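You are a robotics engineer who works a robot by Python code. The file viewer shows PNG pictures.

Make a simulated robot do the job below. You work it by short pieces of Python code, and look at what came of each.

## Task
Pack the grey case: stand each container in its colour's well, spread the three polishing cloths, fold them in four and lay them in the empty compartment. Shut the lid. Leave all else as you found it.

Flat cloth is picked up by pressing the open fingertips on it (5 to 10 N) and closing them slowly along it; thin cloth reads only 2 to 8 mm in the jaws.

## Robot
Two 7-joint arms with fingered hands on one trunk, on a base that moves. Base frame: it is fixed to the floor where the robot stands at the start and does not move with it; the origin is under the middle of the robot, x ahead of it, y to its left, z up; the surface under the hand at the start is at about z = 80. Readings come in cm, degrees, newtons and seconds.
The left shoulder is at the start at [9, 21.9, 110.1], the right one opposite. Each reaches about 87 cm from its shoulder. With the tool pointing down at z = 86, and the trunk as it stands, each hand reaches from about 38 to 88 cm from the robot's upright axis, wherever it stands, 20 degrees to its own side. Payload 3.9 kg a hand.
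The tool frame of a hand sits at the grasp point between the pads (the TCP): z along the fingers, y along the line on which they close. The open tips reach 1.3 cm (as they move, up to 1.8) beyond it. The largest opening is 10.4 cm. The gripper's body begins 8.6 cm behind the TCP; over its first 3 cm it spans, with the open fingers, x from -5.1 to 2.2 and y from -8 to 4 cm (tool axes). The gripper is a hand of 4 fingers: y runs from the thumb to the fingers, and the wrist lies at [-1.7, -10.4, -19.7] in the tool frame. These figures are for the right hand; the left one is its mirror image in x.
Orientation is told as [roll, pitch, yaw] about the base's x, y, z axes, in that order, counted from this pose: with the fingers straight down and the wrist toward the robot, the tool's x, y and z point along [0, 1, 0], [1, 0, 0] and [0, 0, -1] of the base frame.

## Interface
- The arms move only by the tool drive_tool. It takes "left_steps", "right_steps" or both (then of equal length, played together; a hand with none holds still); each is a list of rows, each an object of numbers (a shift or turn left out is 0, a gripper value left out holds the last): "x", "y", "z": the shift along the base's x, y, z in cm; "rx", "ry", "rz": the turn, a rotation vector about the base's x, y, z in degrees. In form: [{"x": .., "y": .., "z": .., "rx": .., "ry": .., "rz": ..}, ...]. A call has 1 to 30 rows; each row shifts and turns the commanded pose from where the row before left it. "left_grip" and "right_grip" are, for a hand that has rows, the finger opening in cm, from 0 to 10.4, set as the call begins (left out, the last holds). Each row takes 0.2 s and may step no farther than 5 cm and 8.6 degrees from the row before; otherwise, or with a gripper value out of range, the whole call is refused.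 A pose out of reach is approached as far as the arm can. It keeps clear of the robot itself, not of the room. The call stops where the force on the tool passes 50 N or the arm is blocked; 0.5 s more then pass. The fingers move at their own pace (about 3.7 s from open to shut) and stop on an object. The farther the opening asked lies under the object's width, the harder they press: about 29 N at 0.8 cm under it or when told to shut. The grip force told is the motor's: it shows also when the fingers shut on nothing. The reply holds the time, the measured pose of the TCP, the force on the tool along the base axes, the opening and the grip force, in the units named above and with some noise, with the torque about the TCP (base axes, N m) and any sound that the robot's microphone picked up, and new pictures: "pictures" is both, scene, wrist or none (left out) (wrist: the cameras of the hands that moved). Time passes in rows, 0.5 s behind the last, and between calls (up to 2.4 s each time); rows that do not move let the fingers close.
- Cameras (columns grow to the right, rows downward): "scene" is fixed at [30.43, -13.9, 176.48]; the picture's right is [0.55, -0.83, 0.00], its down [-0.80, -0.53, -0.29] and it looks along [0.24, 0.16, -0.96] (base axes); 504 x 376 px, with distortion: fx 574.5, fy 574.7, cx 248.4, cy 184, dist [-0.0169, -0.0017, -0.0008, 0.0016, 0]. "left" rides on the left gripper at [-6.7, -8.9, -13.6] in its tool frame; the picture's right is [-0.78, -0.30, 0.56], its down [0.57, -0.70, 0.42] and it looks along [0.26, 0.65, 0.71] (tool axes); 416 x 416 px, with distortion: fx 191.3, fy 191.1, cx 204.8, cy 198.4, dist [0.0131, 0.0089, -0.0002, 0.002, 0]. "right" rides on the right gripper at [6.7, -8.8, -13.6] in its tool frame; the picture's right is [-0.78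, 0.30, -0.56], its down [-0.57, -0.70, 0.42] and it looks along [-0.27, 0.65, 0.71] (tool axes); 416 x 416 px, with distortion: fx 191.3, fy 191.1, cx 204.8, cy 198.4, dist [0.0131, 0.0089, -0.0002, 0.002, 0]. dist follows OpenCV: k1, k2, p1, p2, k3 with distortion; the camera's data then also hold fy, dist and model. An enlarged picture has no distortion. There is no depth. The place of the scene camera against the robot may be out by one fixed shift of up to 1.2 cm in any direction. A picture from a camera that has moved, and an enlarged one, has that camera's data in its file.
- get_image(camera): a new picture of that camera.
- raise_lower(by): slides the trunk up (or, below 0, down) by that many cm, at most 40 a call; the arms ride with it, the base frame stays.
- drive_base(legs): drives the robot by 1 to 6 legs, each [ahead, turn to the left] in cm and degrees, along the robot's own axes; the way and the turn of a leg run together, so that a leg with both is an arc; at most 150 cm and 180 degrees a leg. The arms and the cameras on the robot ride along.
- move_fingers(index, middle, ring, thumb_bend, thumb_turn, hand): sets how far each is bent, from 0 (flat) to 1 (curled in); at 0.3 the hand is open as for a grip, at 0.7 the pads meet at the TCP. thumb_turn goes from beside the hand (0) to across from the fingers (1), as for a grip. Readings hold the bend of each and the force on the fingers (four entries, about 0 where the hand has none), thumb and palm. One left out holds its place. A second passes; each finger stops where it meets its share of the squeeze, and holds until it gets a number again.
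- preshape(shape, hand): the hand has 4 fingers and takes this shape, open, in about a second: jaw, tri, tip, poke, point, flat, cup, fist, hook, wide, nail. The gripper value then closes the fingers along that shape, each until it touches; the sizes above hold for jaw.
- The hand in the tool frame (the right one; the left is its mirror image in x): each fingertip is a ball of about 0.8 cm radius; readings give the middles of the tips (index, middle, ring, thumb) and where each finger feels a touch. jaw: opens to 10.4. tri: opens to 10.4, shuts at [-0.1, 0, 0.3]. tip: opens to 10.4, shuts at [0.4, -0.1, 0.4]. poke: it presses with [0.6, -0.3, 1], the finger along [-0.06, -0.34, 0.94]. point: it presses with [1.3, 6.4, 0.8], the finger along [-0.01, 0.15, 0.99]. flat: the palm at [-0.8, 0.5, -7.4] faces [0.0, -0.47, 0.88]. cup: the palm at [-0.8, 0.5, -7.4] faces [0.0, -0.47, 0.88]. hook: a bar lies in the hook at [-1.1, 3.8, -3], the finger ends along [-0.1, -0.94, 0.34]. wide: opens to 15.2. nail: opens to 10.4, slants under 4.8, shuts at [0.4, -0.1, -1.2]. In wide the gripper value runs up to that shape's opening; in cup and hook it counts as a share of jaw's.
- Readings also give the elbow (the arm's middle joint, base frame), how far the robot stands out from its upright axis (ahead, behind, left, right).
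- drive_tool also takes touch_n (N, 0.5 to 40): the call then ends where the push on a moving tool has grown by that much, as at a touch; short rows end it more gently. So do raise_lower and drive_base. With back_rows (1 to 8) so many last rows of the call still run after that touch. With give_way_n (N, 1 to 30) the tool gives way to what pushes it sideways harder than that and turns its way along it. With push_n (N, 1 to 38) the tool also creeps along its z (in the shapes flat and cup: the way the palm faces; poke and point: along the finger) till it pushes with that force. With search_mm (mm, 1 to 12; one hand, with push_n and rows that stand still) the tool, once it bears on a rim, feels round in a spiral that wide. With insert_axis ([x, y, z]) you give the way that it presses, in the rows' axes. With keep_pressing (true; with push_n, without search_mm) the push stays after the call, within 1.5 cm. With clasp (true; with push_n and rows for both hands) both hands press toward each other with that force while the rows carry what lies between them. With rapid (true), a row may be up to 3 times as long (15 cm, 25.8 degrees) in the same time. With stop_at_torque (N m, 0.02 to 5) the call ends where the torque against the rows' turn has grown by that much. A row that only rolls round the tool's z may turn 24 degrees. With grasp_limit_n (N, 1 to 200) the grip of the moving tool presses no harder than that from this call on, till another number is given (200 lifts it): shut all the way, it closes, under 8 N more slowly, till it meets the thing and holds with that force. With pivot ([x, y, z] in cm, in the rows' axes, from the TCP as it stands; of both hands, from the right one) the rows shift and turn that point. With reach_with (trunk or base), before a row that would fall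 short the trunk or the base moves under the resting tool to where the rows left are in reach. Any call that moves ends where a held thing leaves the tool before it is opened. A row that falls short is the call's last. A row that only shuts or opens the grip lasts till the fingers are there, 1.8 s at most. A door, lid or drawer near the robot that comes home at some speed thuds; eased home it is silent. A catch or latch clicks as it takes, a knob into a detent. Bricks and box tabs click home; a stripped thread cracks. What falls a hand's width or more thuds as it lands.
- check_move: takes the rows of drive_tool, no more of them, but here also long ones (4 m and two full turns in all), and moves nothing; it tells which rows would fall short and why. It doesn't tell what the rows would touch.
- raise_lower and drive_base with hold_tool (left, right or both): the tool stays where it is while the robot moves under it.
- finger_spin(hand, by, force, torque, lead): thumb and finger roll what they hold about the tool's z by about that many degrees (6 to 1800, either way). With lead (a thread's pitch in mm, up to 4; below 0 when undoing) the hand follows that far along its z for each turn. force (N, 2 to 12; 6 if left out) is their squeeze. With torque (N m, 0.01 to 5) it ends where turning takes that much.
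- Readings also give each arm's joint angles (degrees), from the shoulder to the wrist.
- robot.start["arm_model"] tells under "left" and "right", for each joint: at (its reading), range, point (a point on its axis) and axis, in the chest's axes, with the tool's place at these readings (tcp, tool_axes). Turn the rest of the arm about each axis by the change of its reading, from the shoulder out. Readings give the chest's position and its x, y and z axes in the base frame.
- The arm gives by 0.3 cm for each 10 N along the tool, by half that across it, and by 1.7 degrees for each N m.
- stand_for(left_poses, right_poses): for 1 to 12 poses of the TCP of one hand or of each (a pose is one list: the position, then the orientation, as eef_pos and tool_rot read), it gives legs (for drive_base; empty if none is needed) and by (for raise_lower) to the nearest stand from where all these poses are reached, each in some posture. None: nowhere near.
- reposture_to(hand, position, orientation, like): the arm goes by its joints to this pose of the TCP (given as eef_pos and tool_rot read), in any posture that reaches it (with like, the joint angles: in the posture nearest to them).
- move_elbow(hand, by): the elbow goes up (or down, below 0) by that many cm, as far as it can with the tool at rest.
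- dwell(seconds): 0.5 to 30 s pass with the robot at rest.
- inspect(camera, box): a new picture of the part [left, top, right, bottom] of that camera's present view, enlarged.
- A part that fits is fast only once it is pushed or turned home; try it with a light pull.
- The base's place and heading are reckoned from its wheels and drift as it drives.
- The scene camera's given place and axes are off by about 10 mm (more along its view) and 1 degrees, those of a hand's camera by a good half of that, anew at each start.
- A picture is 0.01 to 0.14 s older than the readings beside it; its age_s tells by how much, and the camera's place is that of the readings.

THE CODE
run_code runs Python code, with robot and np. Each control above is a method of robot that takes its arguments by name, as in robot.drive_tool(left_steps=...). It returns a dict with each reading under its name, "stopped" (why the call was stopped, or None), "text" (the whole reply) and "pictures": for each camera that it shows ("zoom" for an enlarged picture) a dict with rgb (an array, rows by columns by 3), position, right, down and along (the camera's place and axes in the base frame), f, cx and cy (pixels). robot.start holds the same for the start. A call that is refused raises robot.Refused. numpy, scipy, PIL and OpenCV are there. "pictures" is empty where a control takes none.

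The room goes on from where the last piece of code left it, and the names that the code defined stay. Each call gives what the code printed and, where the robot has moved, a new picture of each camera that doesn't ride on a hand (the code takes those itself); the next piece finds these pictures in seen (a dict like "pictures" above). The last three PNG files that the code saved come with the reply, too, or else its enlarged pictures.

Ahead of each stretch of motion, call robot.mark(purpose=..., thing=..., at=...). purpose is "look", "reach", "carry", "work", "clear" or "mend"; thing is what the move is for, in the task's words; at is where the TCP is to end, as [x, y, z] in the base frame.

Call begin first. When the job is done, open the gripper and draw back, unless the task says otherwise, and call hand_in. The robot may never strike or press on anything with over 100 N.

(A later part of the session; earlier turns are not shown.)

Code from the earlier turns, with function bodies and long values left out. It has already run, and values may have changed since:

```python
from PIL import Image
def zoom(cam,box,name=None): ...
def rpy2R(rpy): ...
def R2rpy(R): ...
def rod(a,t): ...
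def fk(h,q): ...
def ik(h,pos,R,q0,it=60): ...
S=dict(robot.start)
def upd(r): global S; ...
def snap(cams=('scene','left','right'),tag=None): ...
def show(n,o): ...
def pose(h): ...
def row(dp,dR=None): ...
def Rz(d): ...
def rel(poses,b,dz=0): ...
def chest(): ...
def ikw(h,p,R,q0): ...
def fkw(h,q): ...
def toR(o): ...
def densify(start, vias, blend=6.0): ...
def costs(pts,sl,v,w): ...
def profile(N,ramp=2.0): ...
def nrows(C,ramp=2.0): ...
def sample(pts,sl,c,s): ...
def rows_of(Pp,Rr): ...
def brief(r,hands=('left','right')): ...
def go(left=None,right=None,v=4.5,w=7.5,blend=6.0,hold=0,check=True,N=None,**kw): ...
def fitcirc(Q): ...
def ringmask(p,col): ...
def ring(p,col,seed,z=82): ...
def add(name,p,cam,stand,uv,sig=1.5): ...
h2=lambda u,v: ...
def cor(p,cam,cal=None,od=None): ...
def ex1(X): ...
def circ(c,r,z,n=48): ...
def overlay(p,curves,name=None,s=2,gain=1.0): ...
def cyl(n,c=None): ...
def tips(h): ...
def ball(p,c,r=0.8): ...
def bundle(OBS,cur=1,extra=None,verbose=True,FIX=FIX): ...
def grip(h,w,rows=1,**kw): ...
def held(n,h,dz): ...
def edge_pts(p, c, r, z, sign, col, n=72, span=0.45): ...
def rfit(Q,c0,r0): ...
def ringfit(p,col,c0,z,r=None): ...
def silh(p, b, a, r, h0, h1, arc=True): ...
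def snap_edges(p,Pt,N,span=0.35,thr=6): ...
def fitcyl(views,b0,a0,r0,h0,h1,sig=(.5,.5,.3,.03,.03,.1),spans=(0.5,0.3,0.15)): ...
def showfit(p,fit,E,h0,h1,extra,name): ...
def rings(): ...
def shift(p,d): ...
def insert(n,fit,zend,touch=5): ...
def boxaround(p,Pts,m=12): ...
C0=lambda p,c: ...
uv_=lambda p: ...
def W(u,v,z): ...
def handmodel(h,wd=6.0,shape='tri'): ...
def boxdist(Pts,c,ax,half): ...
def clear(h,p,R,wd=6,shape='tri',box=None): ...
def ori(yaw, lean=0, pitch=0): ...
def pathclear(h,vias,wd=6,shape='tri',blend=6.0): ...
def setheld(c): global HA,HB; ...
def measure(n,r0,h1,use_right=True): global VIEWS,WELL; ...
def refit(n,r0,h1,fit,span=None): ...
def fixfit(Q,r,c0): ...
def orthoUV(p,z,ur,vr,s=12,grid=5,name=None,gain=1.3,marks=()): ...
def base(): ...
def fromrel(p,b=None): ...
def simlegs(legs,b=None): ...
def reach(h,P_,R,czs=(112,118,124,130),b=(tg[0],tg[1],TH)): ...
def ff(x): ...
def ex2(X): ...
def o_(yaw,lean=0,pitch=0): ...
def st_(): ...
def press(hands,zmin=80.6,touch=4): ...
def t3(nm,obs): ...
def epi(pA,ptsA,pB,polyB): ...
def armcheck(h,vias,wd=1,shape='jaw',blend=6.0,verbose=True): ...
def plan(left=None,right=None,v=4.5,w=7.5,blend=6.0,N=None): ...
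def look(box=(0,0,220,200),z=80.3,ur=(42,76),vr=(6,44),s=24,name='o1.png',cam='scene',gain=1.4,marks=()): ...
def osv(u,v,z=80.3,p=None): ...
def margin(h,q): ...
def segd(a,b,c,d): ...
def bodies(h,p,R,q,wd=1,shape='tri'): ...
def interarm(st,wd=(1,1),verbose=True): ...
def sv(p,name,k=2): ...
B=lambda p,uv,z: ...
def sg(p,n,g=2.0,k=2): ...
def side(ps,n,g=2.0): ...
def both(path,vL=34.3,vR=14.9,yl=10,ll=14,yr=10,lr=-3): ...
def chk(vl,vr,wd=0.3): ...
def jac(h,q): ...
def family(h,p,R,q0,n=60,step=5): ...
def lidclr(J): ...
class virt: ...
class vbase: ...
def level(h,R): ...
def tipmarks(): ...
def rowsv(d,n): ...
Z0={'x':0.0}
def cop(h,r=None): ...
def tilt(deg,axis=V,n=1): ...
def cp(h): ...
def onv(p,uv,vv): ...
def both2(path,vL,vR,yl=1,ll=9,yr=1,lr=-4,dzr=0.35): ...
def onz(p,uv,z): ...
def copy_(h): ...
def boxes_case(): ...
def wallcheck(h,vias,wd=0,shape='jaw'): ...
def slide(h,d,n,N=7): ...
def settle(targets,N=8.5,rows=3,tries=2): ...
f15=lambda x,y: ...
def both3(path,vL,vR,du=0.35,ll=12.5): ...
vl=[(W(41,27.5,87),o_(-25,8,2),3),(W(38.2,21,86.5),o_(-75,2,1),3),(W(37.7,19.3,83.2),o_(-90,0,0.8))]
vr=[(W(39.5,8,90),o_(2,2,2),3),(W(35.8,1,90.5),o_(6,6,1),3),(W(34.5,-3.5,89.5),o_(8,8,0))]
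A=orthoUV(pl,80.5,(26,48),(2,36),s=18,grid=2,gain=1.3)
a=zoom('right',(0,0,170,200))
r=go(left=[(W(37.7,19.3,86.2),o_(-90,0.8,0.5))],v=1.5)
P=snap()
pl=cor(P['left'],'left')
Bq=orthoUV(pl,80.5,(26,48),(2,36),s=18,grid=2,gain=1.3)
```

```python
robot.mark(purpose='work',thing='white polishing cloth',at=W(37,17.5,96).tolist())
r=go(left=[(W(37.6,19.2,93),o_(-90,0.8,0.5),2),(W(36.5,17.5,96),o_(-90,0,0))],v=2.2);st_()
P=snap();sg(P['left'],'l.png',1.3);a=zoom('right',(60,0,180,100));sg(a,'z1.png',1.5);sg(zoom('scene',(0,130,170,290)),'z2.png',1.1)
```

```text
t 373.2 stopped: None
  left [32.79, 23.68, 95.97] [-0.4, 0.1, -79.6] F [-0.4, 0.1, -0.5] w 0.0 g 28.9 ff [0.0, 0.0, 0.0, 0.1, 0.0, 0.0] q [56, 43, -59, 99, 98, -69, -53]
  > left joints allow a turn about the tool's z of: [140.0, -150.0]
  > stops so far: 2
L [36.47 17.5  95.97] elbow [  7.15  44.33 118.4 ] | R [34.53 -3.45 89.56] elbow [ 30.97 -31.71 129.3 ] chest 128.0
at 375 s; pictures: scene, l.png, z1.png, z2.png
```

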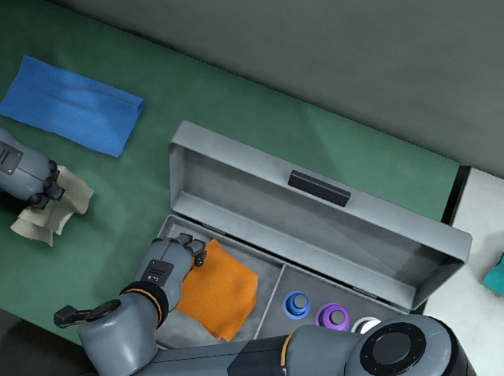

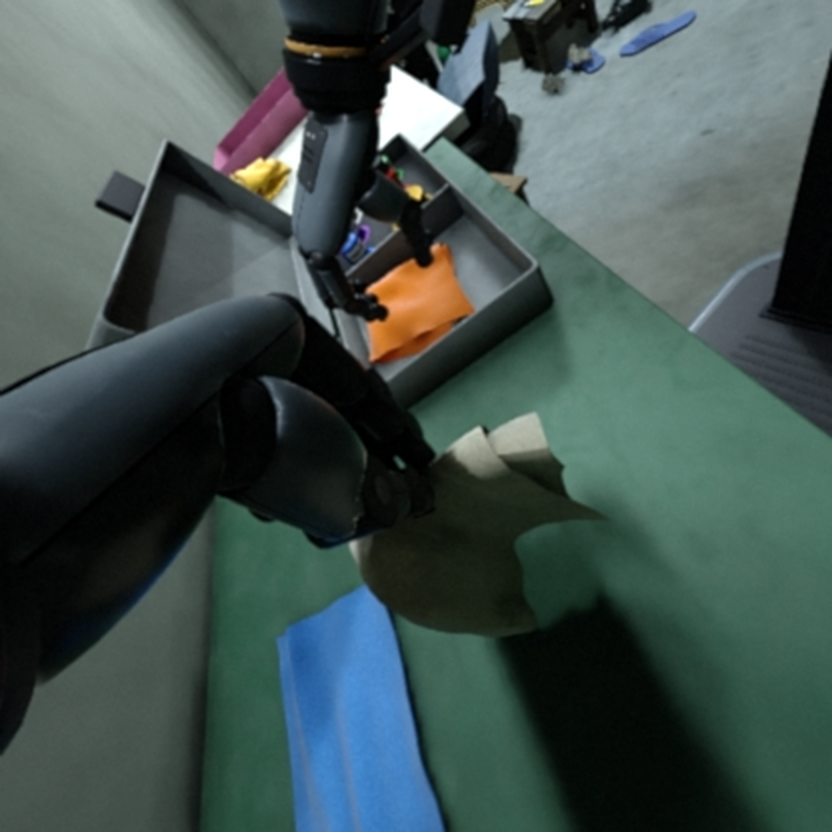

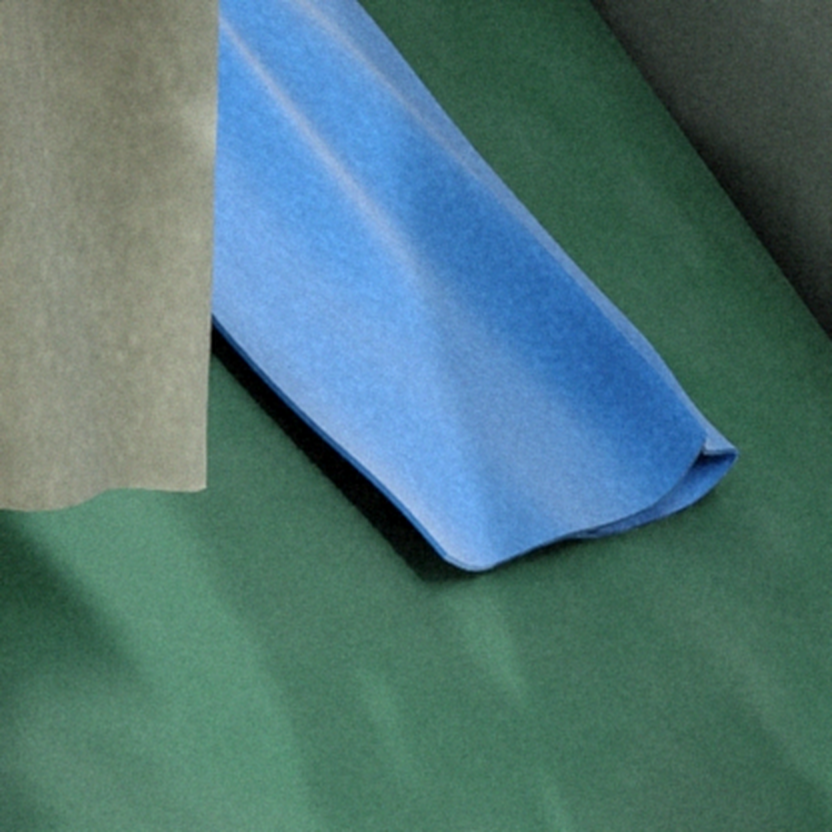

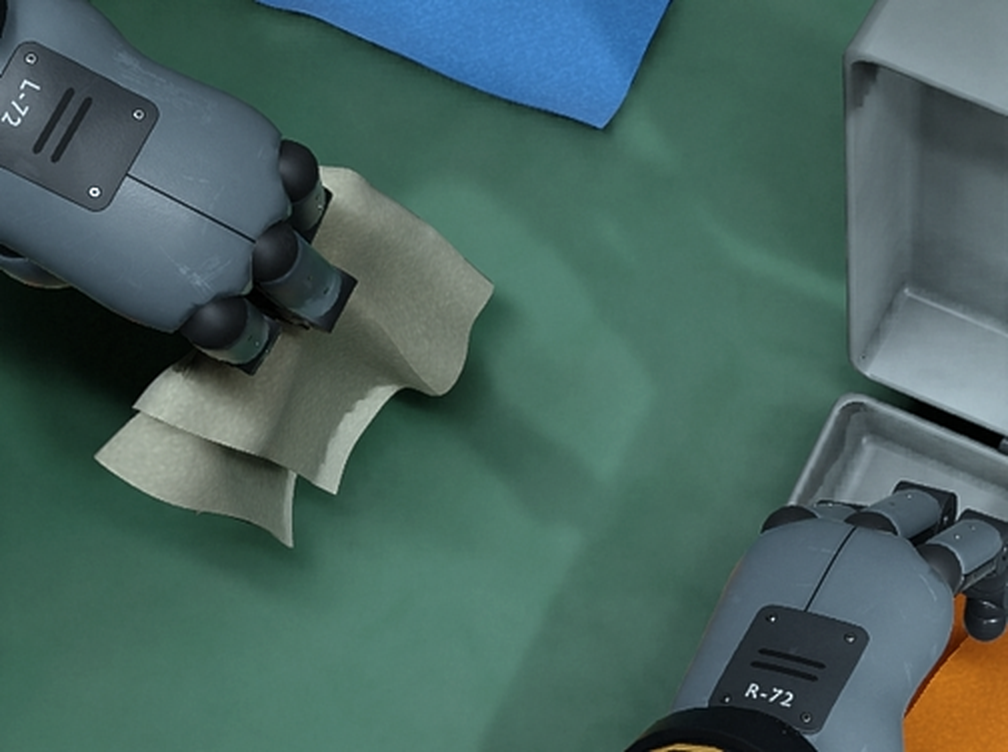

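```python
a=zoom('right',(110,190,250,330));ca=cor(a,'right');sg(a,'z1.png',1.4)
orthoUV(ca,80.7,(26,46),(-14,3),s=40,grid=1,gain=1.4,name='o2.png',marks=tips('right'))
sg(zoom('left',(170,110,250,190)),'z2.png',1.5)
print(S['right_bend'],S['right_fingertips'])
```

```text
[0.53, 0.52, 0.53, 0.53, 1.0] [[1.07, 2.99, 0.38], [-1.17, 3.18, 0.38], [-3.22, 3.05, -0.01], [0.06, -3.08, 0.32]]
at 375 s; pictures: z1.png, o2.png, z2.png
```

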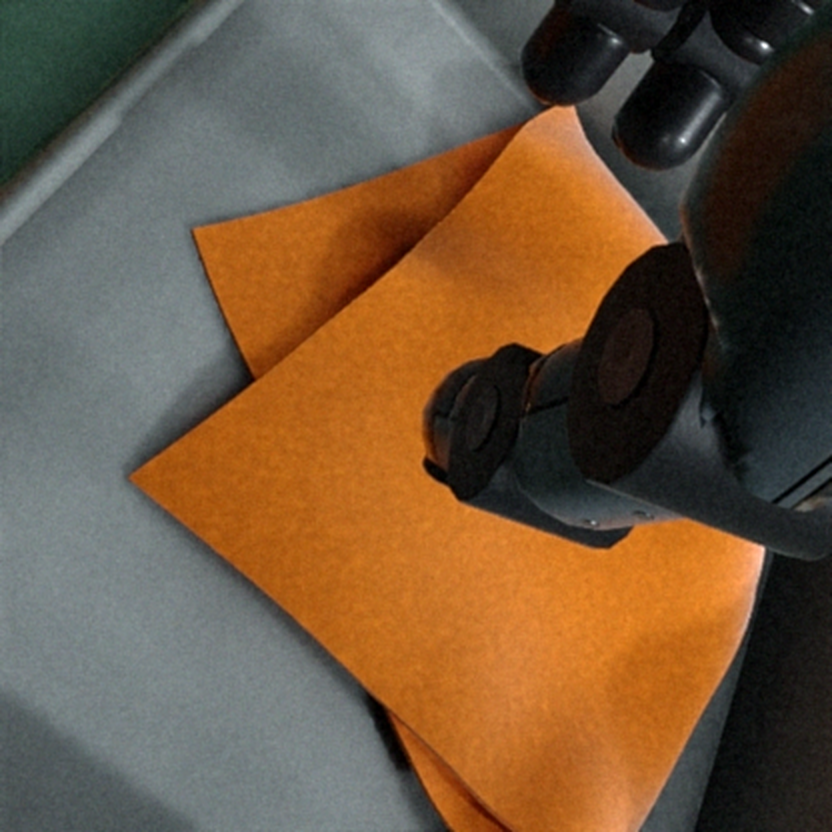

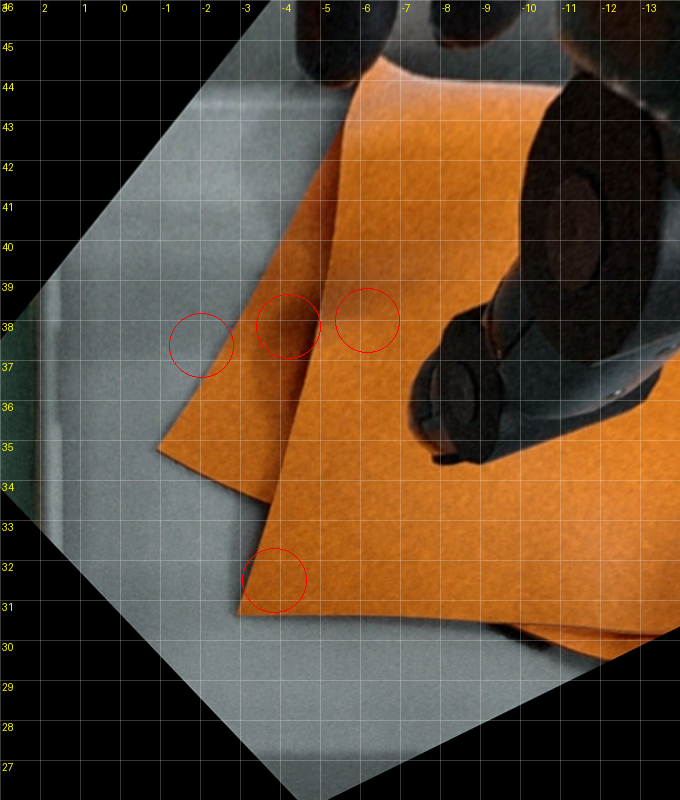

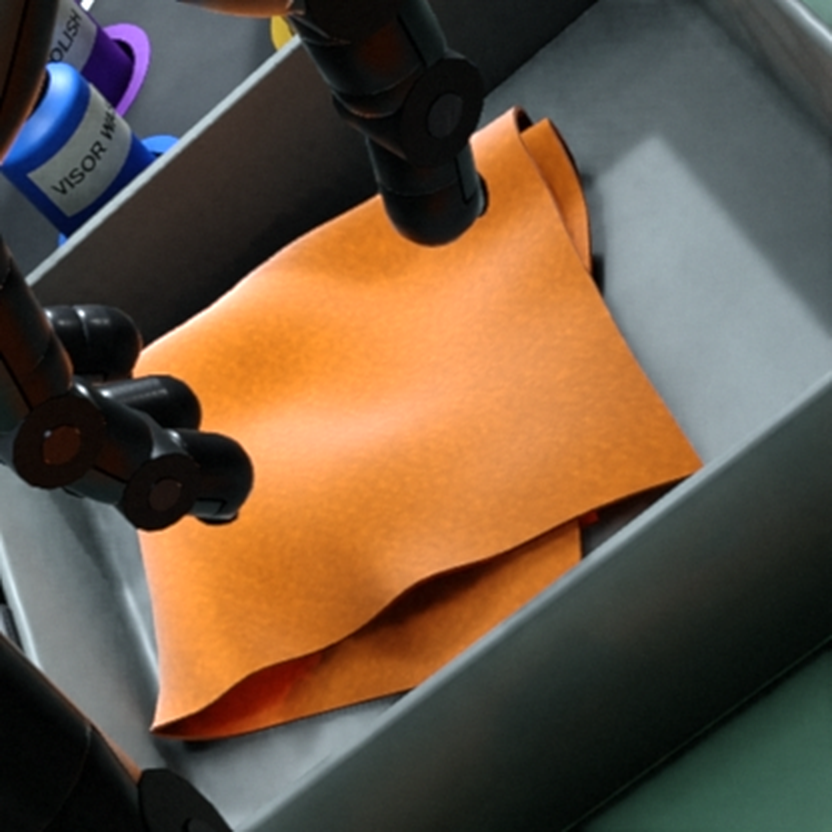

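```python
robot.mark(purpose='mend',thing='orange polishing cloth',at=W(32.7,-4.2,82.1).tolist())
r=upd(robot.move_fingers(hand='right',middle=0.95,ring=0.95,thumb_bend=0.67));print(r['right_bend'],r['right_fingertips'],r['right_shape'])
T=np.array(S['right_fingertips'])
for pt in (0,1,2): print(pt,level('right',o_(18,0,pt)))
Rt=o_(18,0,0.5);pt_=W(35.3,-2.2,0)-Rt@T[0];pt_[2]=82.6;print(uv_(pt_),uv_(pt_+Rt@T[3]))
vr=[(pt_+[0,0,3.5],Rt,1.5),(pt_,Rt)];wallcheck('right',vr,4.5,'tri');chk(None,vr,4.5)
```

```text
[0.53, 0.81, 0.8, 0.67, 1.0] [[1.07, 2.99, 0.38], [-1.12, -1.07, -1.83], [-2.94, -0.97, -1.94], [0.28, -1.37, 0.28]] fingers
0 [[2.51, 1.94, -0.38], [-0.67, -1.4, 1.83], [-0.01, -3.1, 1.94], [-1.39, -0.16, -0.28]]
1 [[2.52, 1.94, -0.33], [-0.7, -1.41, 1.81], [-0.05, -3.11, 1.92], [-1.38, -0.16, -0.3]]
2 [[2.52, 1.95, -0.28], [-0.73, -1.42, 1.79], [-0.08, -3.12, 1.9], [-1.38, -0.15, -0.33]]
[32.78 -4.14 82.6 ] [31.4  -4.3  82.31]
{'left': (1.7, [32.8, -4.1, 82.8]), 'front': (2.2, [32.8, -4.1, 82.6]), 'rear': (5.4, [32.8, -4.1, 82.8]), 'div': (9.8, [32.8, -4.1, 82.6]), 'cont': (9.9, [32.8, -4.1, 82.6])}
right {'lid_hand': (5.5, [33.0, -4.0, 83.0]), 'case': (-3.8, [33.0, -4.0, 83.0]), 'table': (1.6, [33.0, -4.0, 83.0])} ikerr 0.03 q [65, 69, -128, 127, -10, -60, 129] elbow [ 30. -34. 126.]
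rows 4 interarm 11.4
every row is in reach
at 377 s; pictures: scene
```

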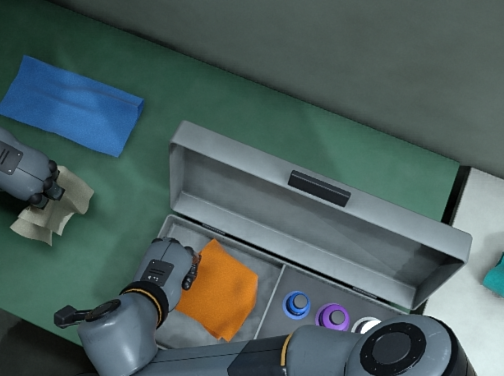

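```python
Rt=o_(18,0,-0.3);vr=[(pt_+[0,0,3.5],Rt,1.5),(pt_+[0,0,0.3],Rt)]
r=go(right=vr,v=2.5)
r=upd(robot.drive_tool(right_steps=rowsv([0,0,-0.4],1)+[Z0]*4,push_n=7));brief(r,['right']);print(copy_('right'),S['right_bend'],S['right_fingertips']);st_()
a=zoom('right',(130,150,270,290));sg(a,'z1.png',1.6);sg(zoom('left',(170,110,250,190)),'z2.png',1.5)
```

```text
t 378.2 stopped: None
  right [32.95, 1.75, 82.85] [-0.1, 0.0, 28.1] F [0.1, -0.1, -0.2] w 2.93 g 0.0 ff [0.0, 0.0, 0.0, 0.0, 0.0, 0.0] q [62, 70, -124, 127, -9, -60, 125]
  > right joints allow a turn about the tool's z of: [90.0, -360.0]
  > stops so far: 2
t 379.4 stopped: None
  right [32.98, 1.81, 82.31] [-0.1, 0.1, 28.1] F [-0.2, -0.4, 5.7] w 2.89 g 0.1 ff [0.0, 0.0, 0.1, 0.0, 0.0, 0.0] q [61, 69, -123, 126, -9, -60, 126]
  > right joints allow a turn about the tool's z of: [90.0, -360.0]
  > stops so far: 2
(np.float64(5.7), -1.7534564026894865) [0.53, 0.95, 0.95, 0.67, 1.0] [[1.07, 2.99, 0.38], [-1.14, -1.13, -4.84], [-2.89, -1.41, -5.27], [0.17, -1.32, 0.34]]
L [36.38 17.52 96.  ] elbow [  7.06  44.36 118.5 ] | R [32.78 -4.06 82.31] elbow [ 28.97 -34.37 124.8 ] chest 128.1
at 380 s; pictures: scene, z1.png, z2.png
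```

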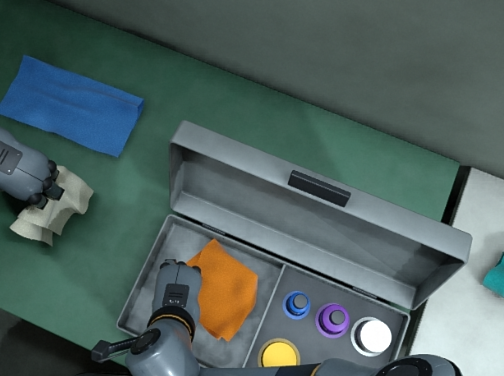

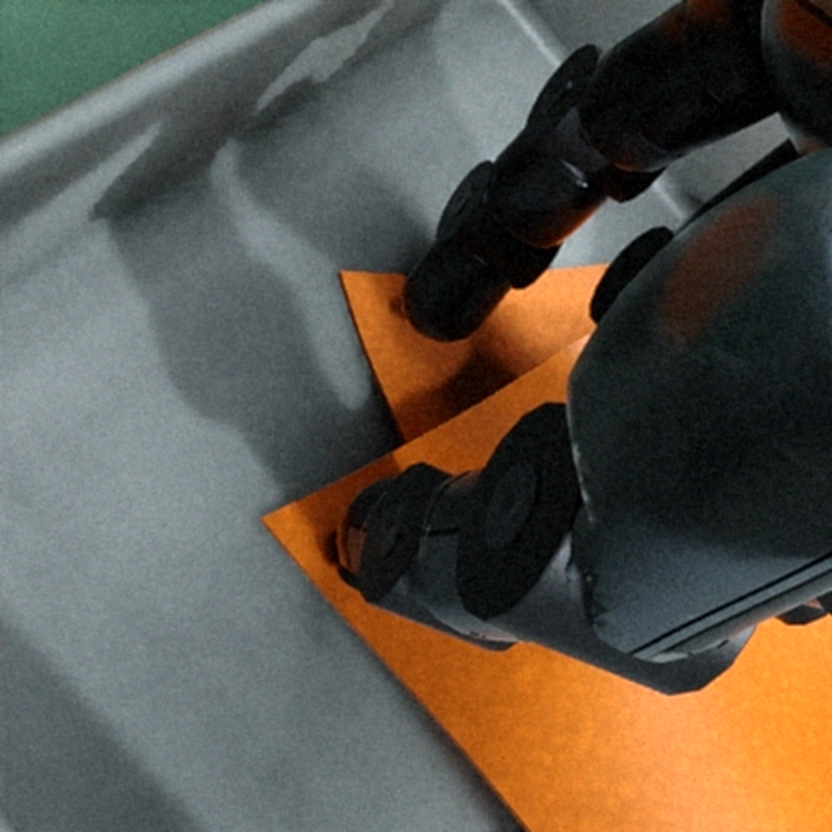

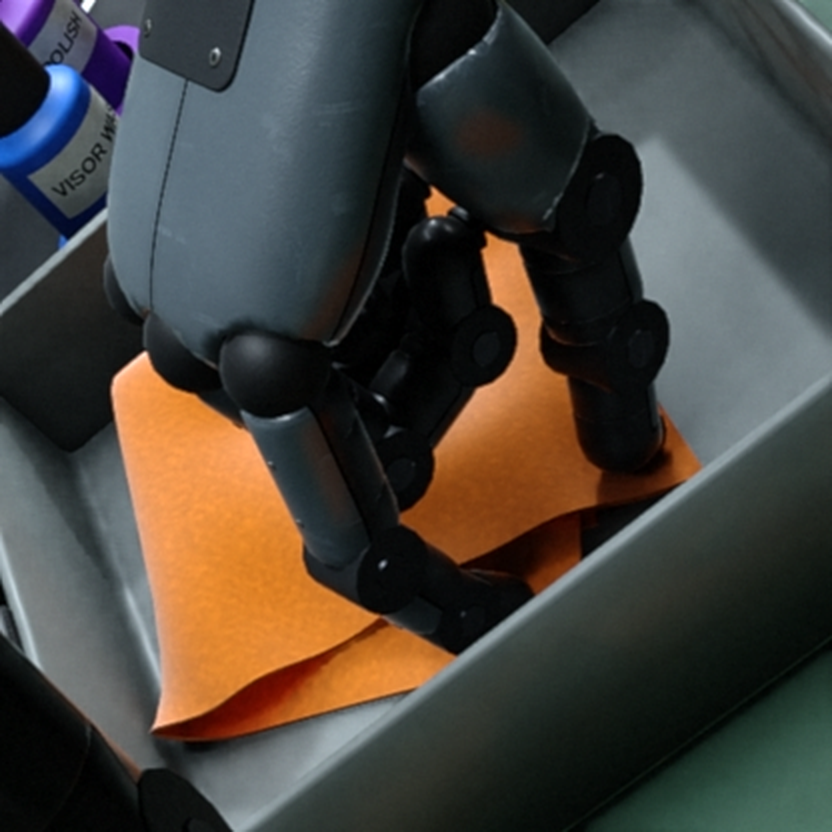

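```python
import inspect as _i
print(uv_(pose('right')[0]), uv_(pose('left')[0]))
print(tips('right'))
p=snap()
```

```text
[32.78 -4.06 82.31] [36.38 17.52 96.  ]
[[35.11329783  4.16129872 81.92291513]
 [32.52362679  0.28356641 87.15394715]
 [33.10121442 -1.39101835 87.58748885]
 [31.735278    1.33742339 81.97200816]]
at 380 s; pictures: none, as the robot has not moved
```

```python
robot.mark(purpose='mend',thing='orange cloth',at=pose('right')[0].round(1).tolist())
r=upd(robot.drive_tool(right_steps=tilt(1.2,pose('right')[1][:,0])+[Z0]*3,push_n=7))
brief(r,['right']);print(copy_('right'))
print([uv_(t).round(1).tolist() for t in tips('right')])
print(r['text'][-900:])
```

```text
t 380.7 stopped: None
  right [33.01, 1.84, 82.32] [-0.1, 1.0, 28.1] F [0.9, -1.6, 7.7] w 2.93 g 0.0 ff [0.1, 0.0, 0.1, 0.1, 0.0, 0.1] q [61, 69, -123, 126, -8, -59, 125]
  > right joints allow a turn about the tool's z of: [90.0, -360.0]
  > stops so far: 2
(np.float64(7.7), 0.7494879576116178)
[[35.3, -2.1, 81.9], [32.2, -5.4, 87.2], [32.4, -7.2, 87.6], [31.4, -4.4, 82.0]]
: [-0.9, 45.0, 118.52]
right_eef_pos: [33.01, 1.84, 82.32]
right_tool_rot: [-0.1, 1.0, 28.1]
right_ft_force: [0.9, -1.6, 7.7]
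right_mean force: [0.56, -0.95, 6.51]
right_wrist_torque: [0.16, 0.02, 0.04]
right_width: 2.93
right_finger_force: 0.0
right_shape: fingers
right_bend: [0.53, 0.95, 0.95, 0.67, 1.0]
right_finger forces: [0.1, 0.0, 0.1, 0.1, 0.0, 0.1]
right_fingertips: [[1.07, 2.99, 0.38], [-1.14, -1.13, -4.84], [-2.89, -1.41, -5.27], [0.11, -1.41, 0.32]]
right_joint angles: [61.4, 69.0, -123.1, 126.2, -7.8, -59.0, 124.9]
right_elbow: [34.59, -28.6, 125.01]
right joints allow a turn about the tool's z of: [90.0, -360.0]
trunk travel left (down, up): [-73.2, 20.8]
robot x, y, heading: [-10.3, -1.88, 30.5]
stands out: [61.0, 24.0, 43.0, 54.0]
chest position: [-10.38, -2.25, 128.13]
chest axes: [[0.8627, 0.5057, 0.0006], [-0.5057, 0.8627, 0.0], [-0.0005, -0.0003, 1.0]]
stops so far: 2
at 381 s; pictures: scene
```

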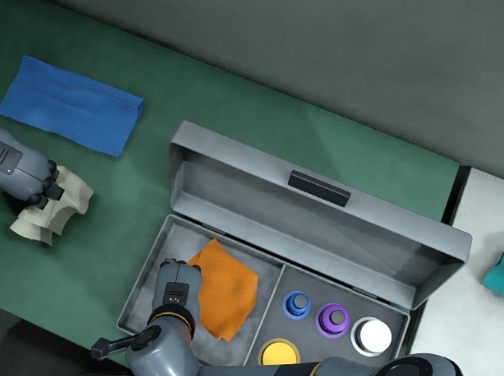

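```python
p0=robot.get_image(camera='right')['pictures']['right']
r=upd(robot.move_fingers(hand='right',index=0.72))
brief(r,['right']);print(copy_('right'))
print([uv_(t).round(1).tolist() for t in tips('right')], S['right_bend'])
p1=robot.get_image(camera='right')['pictures']['right']
side([p0,p1],'a.png',1.4)
z=zoom('right',(130,110,290,270));sg(z,'b.png',1.4)
look(box=(105,195,295,376),z=81,ur=(23,46),vr=(-20,3),s=34)
```

```text
t 382.0 stopped: None
  right [33.13, 1.94, 82.3] [-0.1, 0.8, 28.0] F [1.8, 0.4, 5.6] w 1.03 g 0.0 ff [0.0, 0.1, 0.0, 0.0, 0.1, 0.0] q [61, 69, -123, 126, -8, -59, 125]
  > stops so far: 2
(np.float64(5.6), -0.6844467292450075)
[[33.9, -2.8, 82.0], [32.3, -5.4, 87.2], [32.6, -7.1, 87.6], [31.7, -4.0, 82.0]] [0.67, 0.95, 0.95, 0.67, 1.0]
at 382 s; pictures: scene, a.png, b.png, o1.png
```

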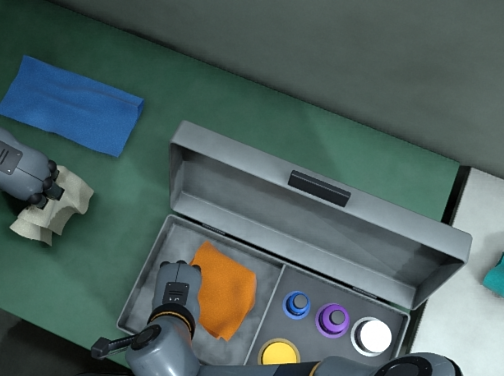

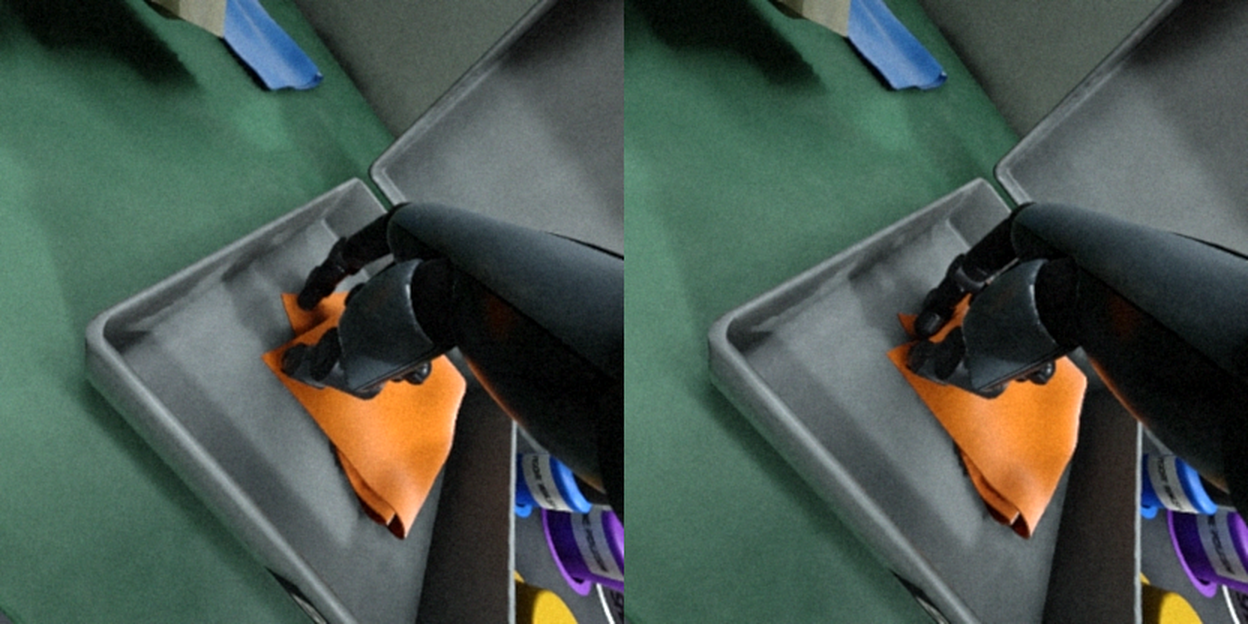

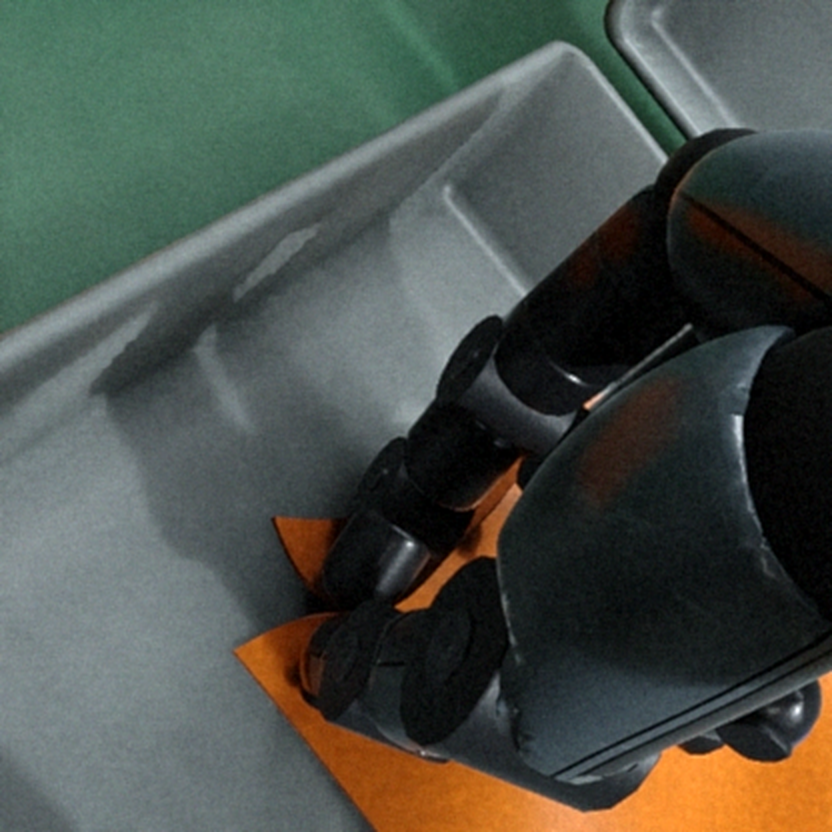

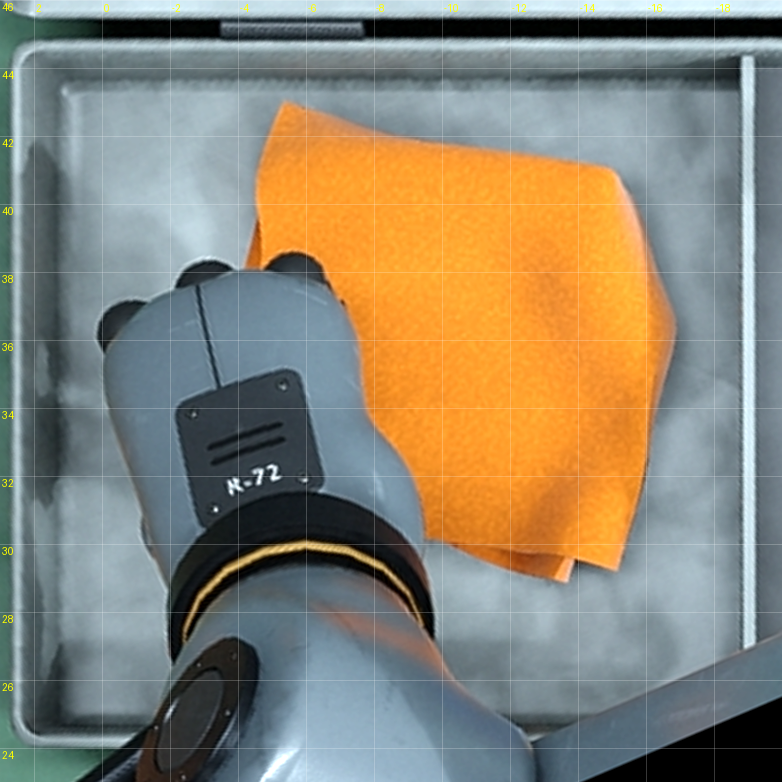

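```python
zc=cor(z,'right')
print(z['rgb'].shape)
for nm,px in (('c1',(235,651)),('c2',(273,518))):
    print(nm,uv_(onz(zc,px,81.3)).round(1))
print(r['text'][:600])
```

```text
(416, 416, 3)
c1 [ 24.3 -16.1  81.3]
c2 [ 28.  -15.9  81.3]
time: 382.0
left_eef_pos: [32.73, 23.71, 95.99]
left_tool_rot: [0.0, 0.3, -79.6]
left_ft_force: [-0.4, 0.0, -0.4]
left_mean force: [-0.43, -0.09, -0.43]
left_wrist_torque: [-0.02, -0.04, 0.04]
left_width: 0.0
left_finger_force: 28.6
left_shape: tri
left_bend: [0.7, 0.71, 1.0, 0.69, 1.0]
left_finger forces: [0.0, 0.1, 0.0, 0.1, 0.0, 0.1]
left_fingertips: [[-0.7, 0.5, 0.37], [1.21, 0.34, 0.42], [2.98, -0.57, -6.45], [0.1, -1.08, 0.25]]
left_joint angles: [55.4, 42.8, -58.8, 99.1, 97.6, -68.4, -53.4]
left_elbow: [-0.98, 45.01, 118.49]
right_eef_pos: [33.13, 1.94, 82.3]
right_tool_rot: [-0.1, 0.8,
at 382 s; pictures: none, as the robot has not moved
```

```python
for nm,px in (('c1',(235/2,651/2)),('c2',(273/2,518/2))):
    print(nm,uv_(onz(zc,px,81.3)).round(1))
```

```text
c1 [29.6 -8.1 81.3]
c2 [32.  -7.3 81.3]
at 382 s; pictures: none, as the robot has not moved
```

```python
print(uv_(onz(z,(235/2,651/2),81.3)), uv_(onz(z,(273/2,518/2),81.3)))
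print({k:z[k] for k in z if k!='rgb'})
print({k:p1[k] for k in p1 if k!='rgb'})
```

```text
[30.16 -7.46 81.3 ] [32.63 -6.68 81.3 ]
{'position': array([22.29,  3.74, 96.  ]), 'right': array([ 0.6361, -0.5383,  0.5529]), 'down': array([-0.3558, -0.8404, -0.4089]), 'along': array([ 0.6847,  0.0633, -0.7261]), 'f': 498.4, 'cx': 194.9, 'cy': 229.6, 'age_s': 0.022}
{'position': array([22.27,  3.75, 95.98]), 'right': array([ 0.6348, -0.5392,  0.5536]), 'down': array([-0.3553, -0.8398, -0.4105]), 'along': array([ 0.6862,  0.0638, -0.7246]), 'f': 191.3, 'cx': 204.8, 'cy': 198.4, 'fy': 191.1, 'dist': array([ 0.0131,  0.0089, -0.0002,  0.002 ,  0.    ]), 'model': 'radial', 'age_s': 0.023}
at 382 s; pictures: none, as the robot has not moved
```

```python
print(onz(zc,(235/2,651/2),81.3),onz(zc,(273/2,518/2),81.3))
u0,v0,_=uv_(pose('right')[0])
for yaw,end in ((60,(24,-32,100)),(80,(26,-32,100)),(45,(28,-33,98))):
    vr=[(W(u0,v0,88.5),o_(22,0,0),2),(W(31,-14,93),o_((22+yaw)/2+5,0,0)),(W(*end),o_(yaw,0,0))]
    print(yaw,end);chk(None,vr,2)
```

```text
[30.6, -2.7, 81.3] [32.8, -1.5, 81.3]
60 (24, -32, 100)
right {'lid_hand': (5.8, [33.0, -4.0, 82.0]), 'case': (-3.9, [33.0, -4.0, 82.0]), 'table': (1.0, [33.0, -4.0, 82.0])} ikerr 2.31 q [27, 144, -105, 141, 24, 28, 27] elbow [  4. -40. 148.]
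rows 11 interarm 13.9
right hand would fall short: row 10, 11 (row 10: joint 2, 4 at its end (1 is at the shoulder); short by 1.3 cm and 1.0 degrees; another posture of the arm reaches the last pose; with reach_with the robot looks for a place from which the rows are in reach)
80 (26, -32, 100)
right {'lid_hand': (5.8, [33.0, -4.0, 82.0]), 'case': (-3.9, [33.0, -4.0, 82.0]), 'table': (1.0, [33.0, -4.0, 82.0])} ikerr 0.03 q [58, 143, -117, 125, -24, 45, 58] elbow [  0. -43. 143.]
rows 12 interarm 13.9
every row is in reach
45 (28, -33, 98)
right {'lid_hand': (5.8, [33.0, -4.0, 82.0]), 'case': (-3.9, [33.0, -4.0, 82.0]), 'table': (1.0, [33.0, -4.0, 82.0])} ikerr 0.1 q [40, 144, -112, 140, 25, 18, 37] elbow [  2. -41. 146.]
rows 10 interarm 13.9
every row is in reach
at 382 s; pictures: scene
```

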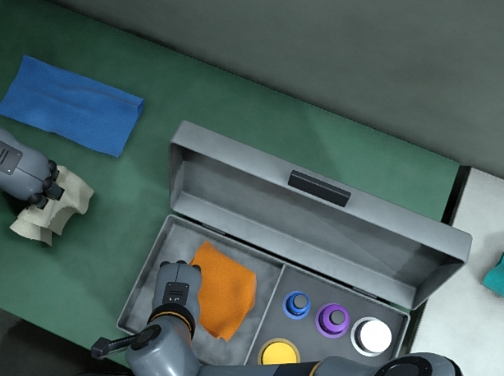

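```python
for yaw,end in ((45,(30,-40,95)),(30,(30,-44,95)),(60,(28,-40,96)),(20,(30,-46,95))):
    vr=[(W(u0,v0,88.5),o_(22,0,0),2),(W(32,-15,92.5),o_(45,0,0)),(W(*end),o_(yaw,0,0))]
    print(yaw,end);chk(None,vr,2)
wallcheck('right',vr,1)
```

```text
45 (30, -40, 95)
right {'lid_hand': (5.8, [33.0, -4.0, 82.0]), 'case': (-3.9, [33.0, -4.0, 82.0]), 'table': (1.0, [33.0, -4.0, 82.0])} ikerr 0.03 q [79, 144, -140, 114, -19, 30, 72] elbow [ -2. -45. 138.]
rows 12 interarm 13.9
every row is in reach
30 (30, -44, 95)
right {'lid_hand': (5.8, [33.0, -4.0, 82.0]), 'case': (-3.9, [33.0, -4.0, 82.0]), 'table': (1.0, [33.0, -4.0, 82.0])} ikerr 0.03 q [71, 144, -139, 116, -1, 22, 65] elbow [ -2. -44. 140.]
rows 13 interarm 13.9
every row is in reach
60 (28, -40, 96)
right {'lid_hand': (5.8, [33.0, -4.0, 82.0]), 'case': (-3.9, [33.0, -4.0, 82.0]), 'table': (1.0, [33.0, -4.0, 82.0])} ikerr 0.03 q [77, 144, -138, 111, -24, 42, 64] elbow [ -1. -45. 138.]
rows 12 interarm 13.9
every row is in reach
20 (30, -46, 95)
right {'lid_hand': (5.8, [33.0, -4.0, 82.0]), 'case': (-3.9, [33.0, -4.0, 82.0]), 'table': (1.0, [33.0, -4.0, 82.0])} ikerr 0.04 q [66, 144, -136, 120, 18, 16, 55] elbow [ -1. -44. 141.]
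rows 13 interarm 13.9
every row is in reach
{'left': (1.7, [33.0, -4.0, 83.2]), 'front': (2.4, [33.0, -4.0, 82.3]), 'rear': (5.0, [33.0, -4.0, 83.2]), 'div': (5.5, [31.9, -16.5, 92.4]), 'cont': (2.8, [31.8, -18.9, 92.8])}
at 382 s; pictures: scene
```

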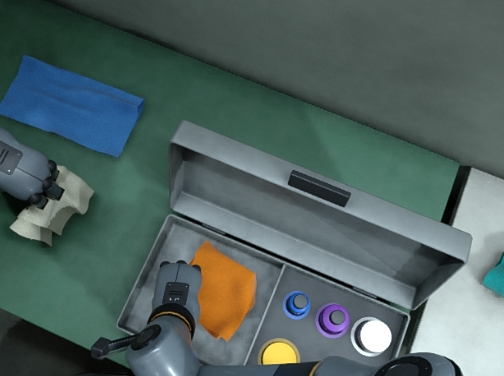

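```python
robot.mark(purpose='clear',thing='orange cloth',at=W(30,-40,95).round(1).tolist())
r=upd(robot.move_fingers(hand='right',index=0.65));print(S['right_bend'],S['right_width'])
r=go(right=[(W(u0,v0,86.0),o_(19,0,0))],v=2.0)
z=zoom('right',(110,110,330,330));sg(z,'b.png',1.4)
```

```text
[0.67, 0.95, 0.95, 0.67, 1.0] 0.95
t 384.0 stopped: stopped in row 2 (right hand): the held thing left the tool; the commanded pose is now the measured one
  right [33.01, 1.87, 85.86] [0.0, 0.1, 29.1] F [0.3, -0.4, -0.5] w 1.25 g 0.1 ff [0.1, 0.1, 0.0, 0.1, 0.1, 0.0] q [64, 74, -122, 132, -7, -60, 121]
  > right joints allow a turn about the tool's z of: [80.0, -360.0]
  > stops so far: 2
  > stopped in row 2 (right hand): the held thing left the tool; the commanded pose is now the measured one
at 384 s; pictures: scene, b.png
```

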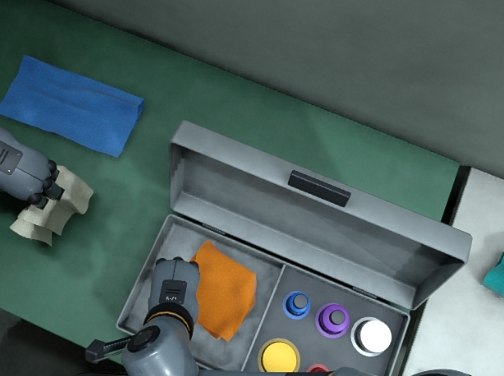

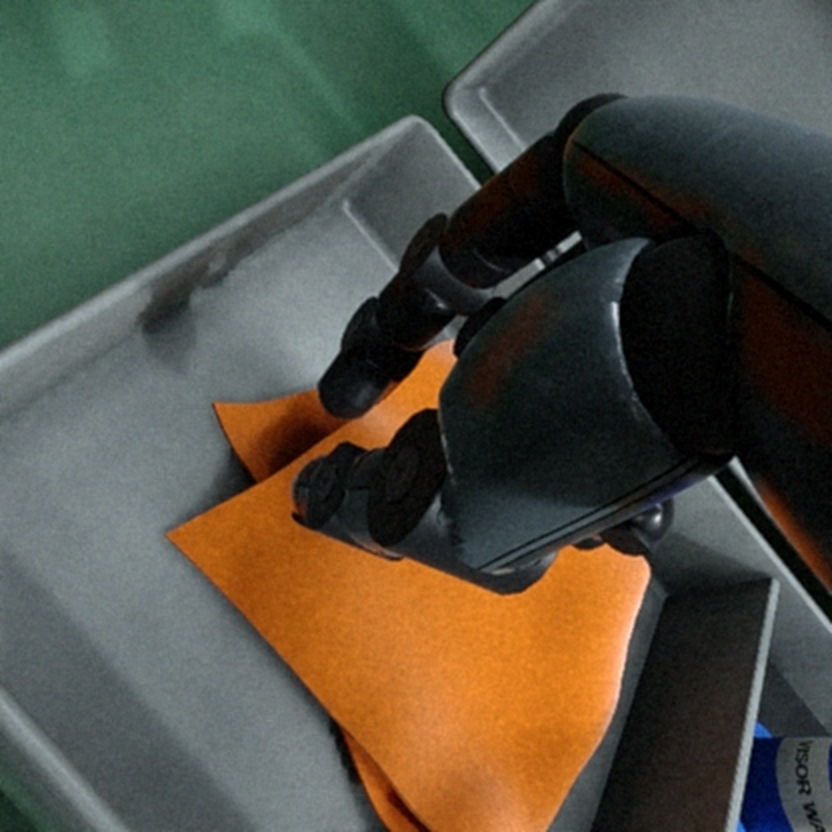

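```python
zc=cor(z,'right')
for zz in (81.0,81.5,82): print(zz,onz(zc,(167/2,535/2),zz),onz(zc,(214/2,403/2),zz))
z2=zoom('right',(130,170,230,290));sg(z2,'b.png',1.6)
look(box=(105,195,295,376),z=81,ur=(23,46),vr=(-20,3),s=34)
```

```text
81.0 [30.0, -2.8, 81.0] [33.5, -1.0, 81.0]
81.5 [29.8, -2.8, 81.5] [33.2, -1.0, 81.5]
82 [29.6, -2.8, 82.0] [32.9, -1.0, 82.0]
at 384 s; pictures: b.png, o1.png
```

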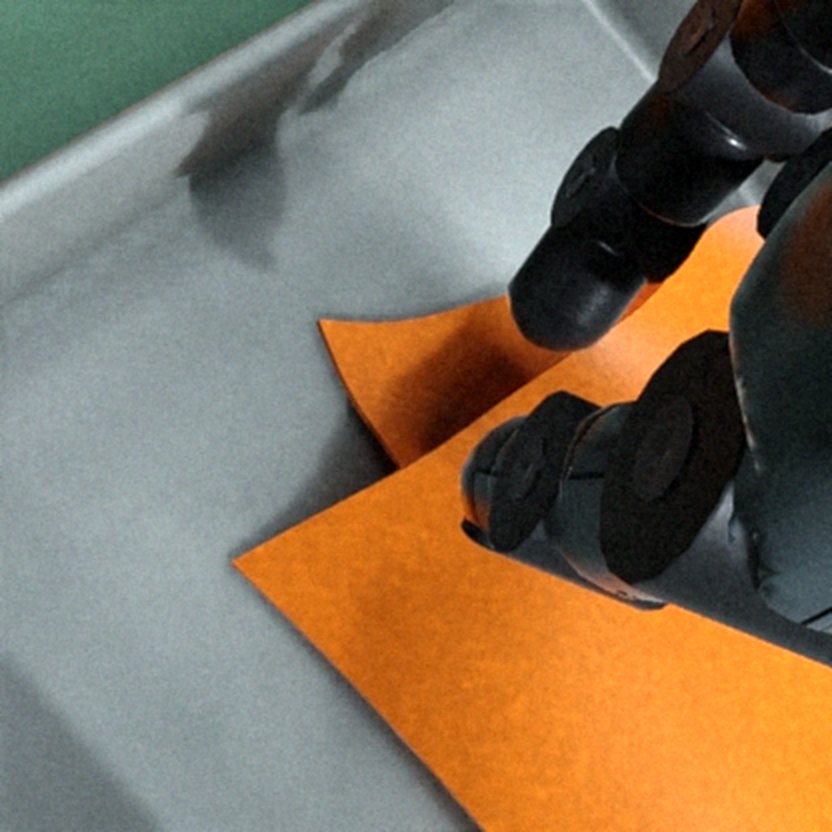

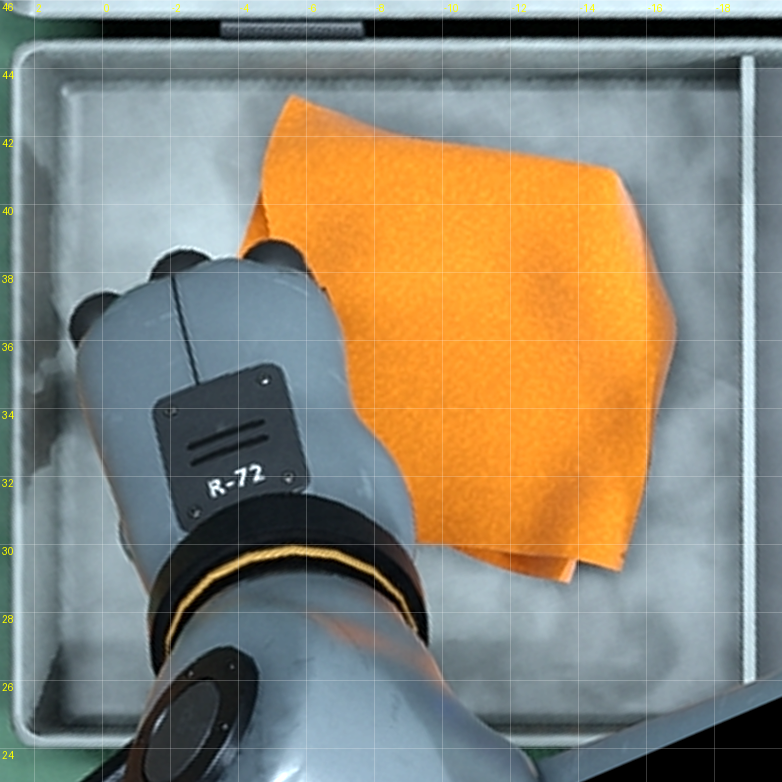

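```python
vr=[(W(32.7,-7,90),o_(28,0,0),3),(W(32,-16,93),o_(45,0,0)),(W(30,-40,95),o_(45,0,0))]
wallcheck('right',vr,1)
r=go(right=vr)
look(box=(105,195,295,376),z=81,ur=(23,46),vr=(-20,3),s=34)
pl=robot.get_image(camera='left')['pictures']['left'];sg(pl,'a.png',1.5)
z=zoom('scene',(0,130,150,280));sg(z,'b.png',1.5)
```

```text
{'left': (2.4, [32.8, -4.0, 85.9]), 'front': (3.8, [32.8, -4.0, 85.9]), 'rear': (5.8, [32.8, -4.0, 85.9]), 'div': (5.8, [32.0, -15.5, 92.6]), 'cont': (3.2, [31.8, -18.8, 93.2])}
t 386.5 stopped: None
  right [36.68, -34.09, 94.97] [0.1, -0.2, 55.4] F [0.3, -0.3, 0.0] w 1.25 g 0.0 ff [0.1, 0.0, 0.0, 0.1, 0.1, 0.0] q [74, 142, -138, 114, -12, 30, 66]
  > right joints allow a turn about the tool's z of: [20.0, -360.0]
  > stops so far: 2
at 387 s; pictures: scene, o1.png, a.png, b.png
```

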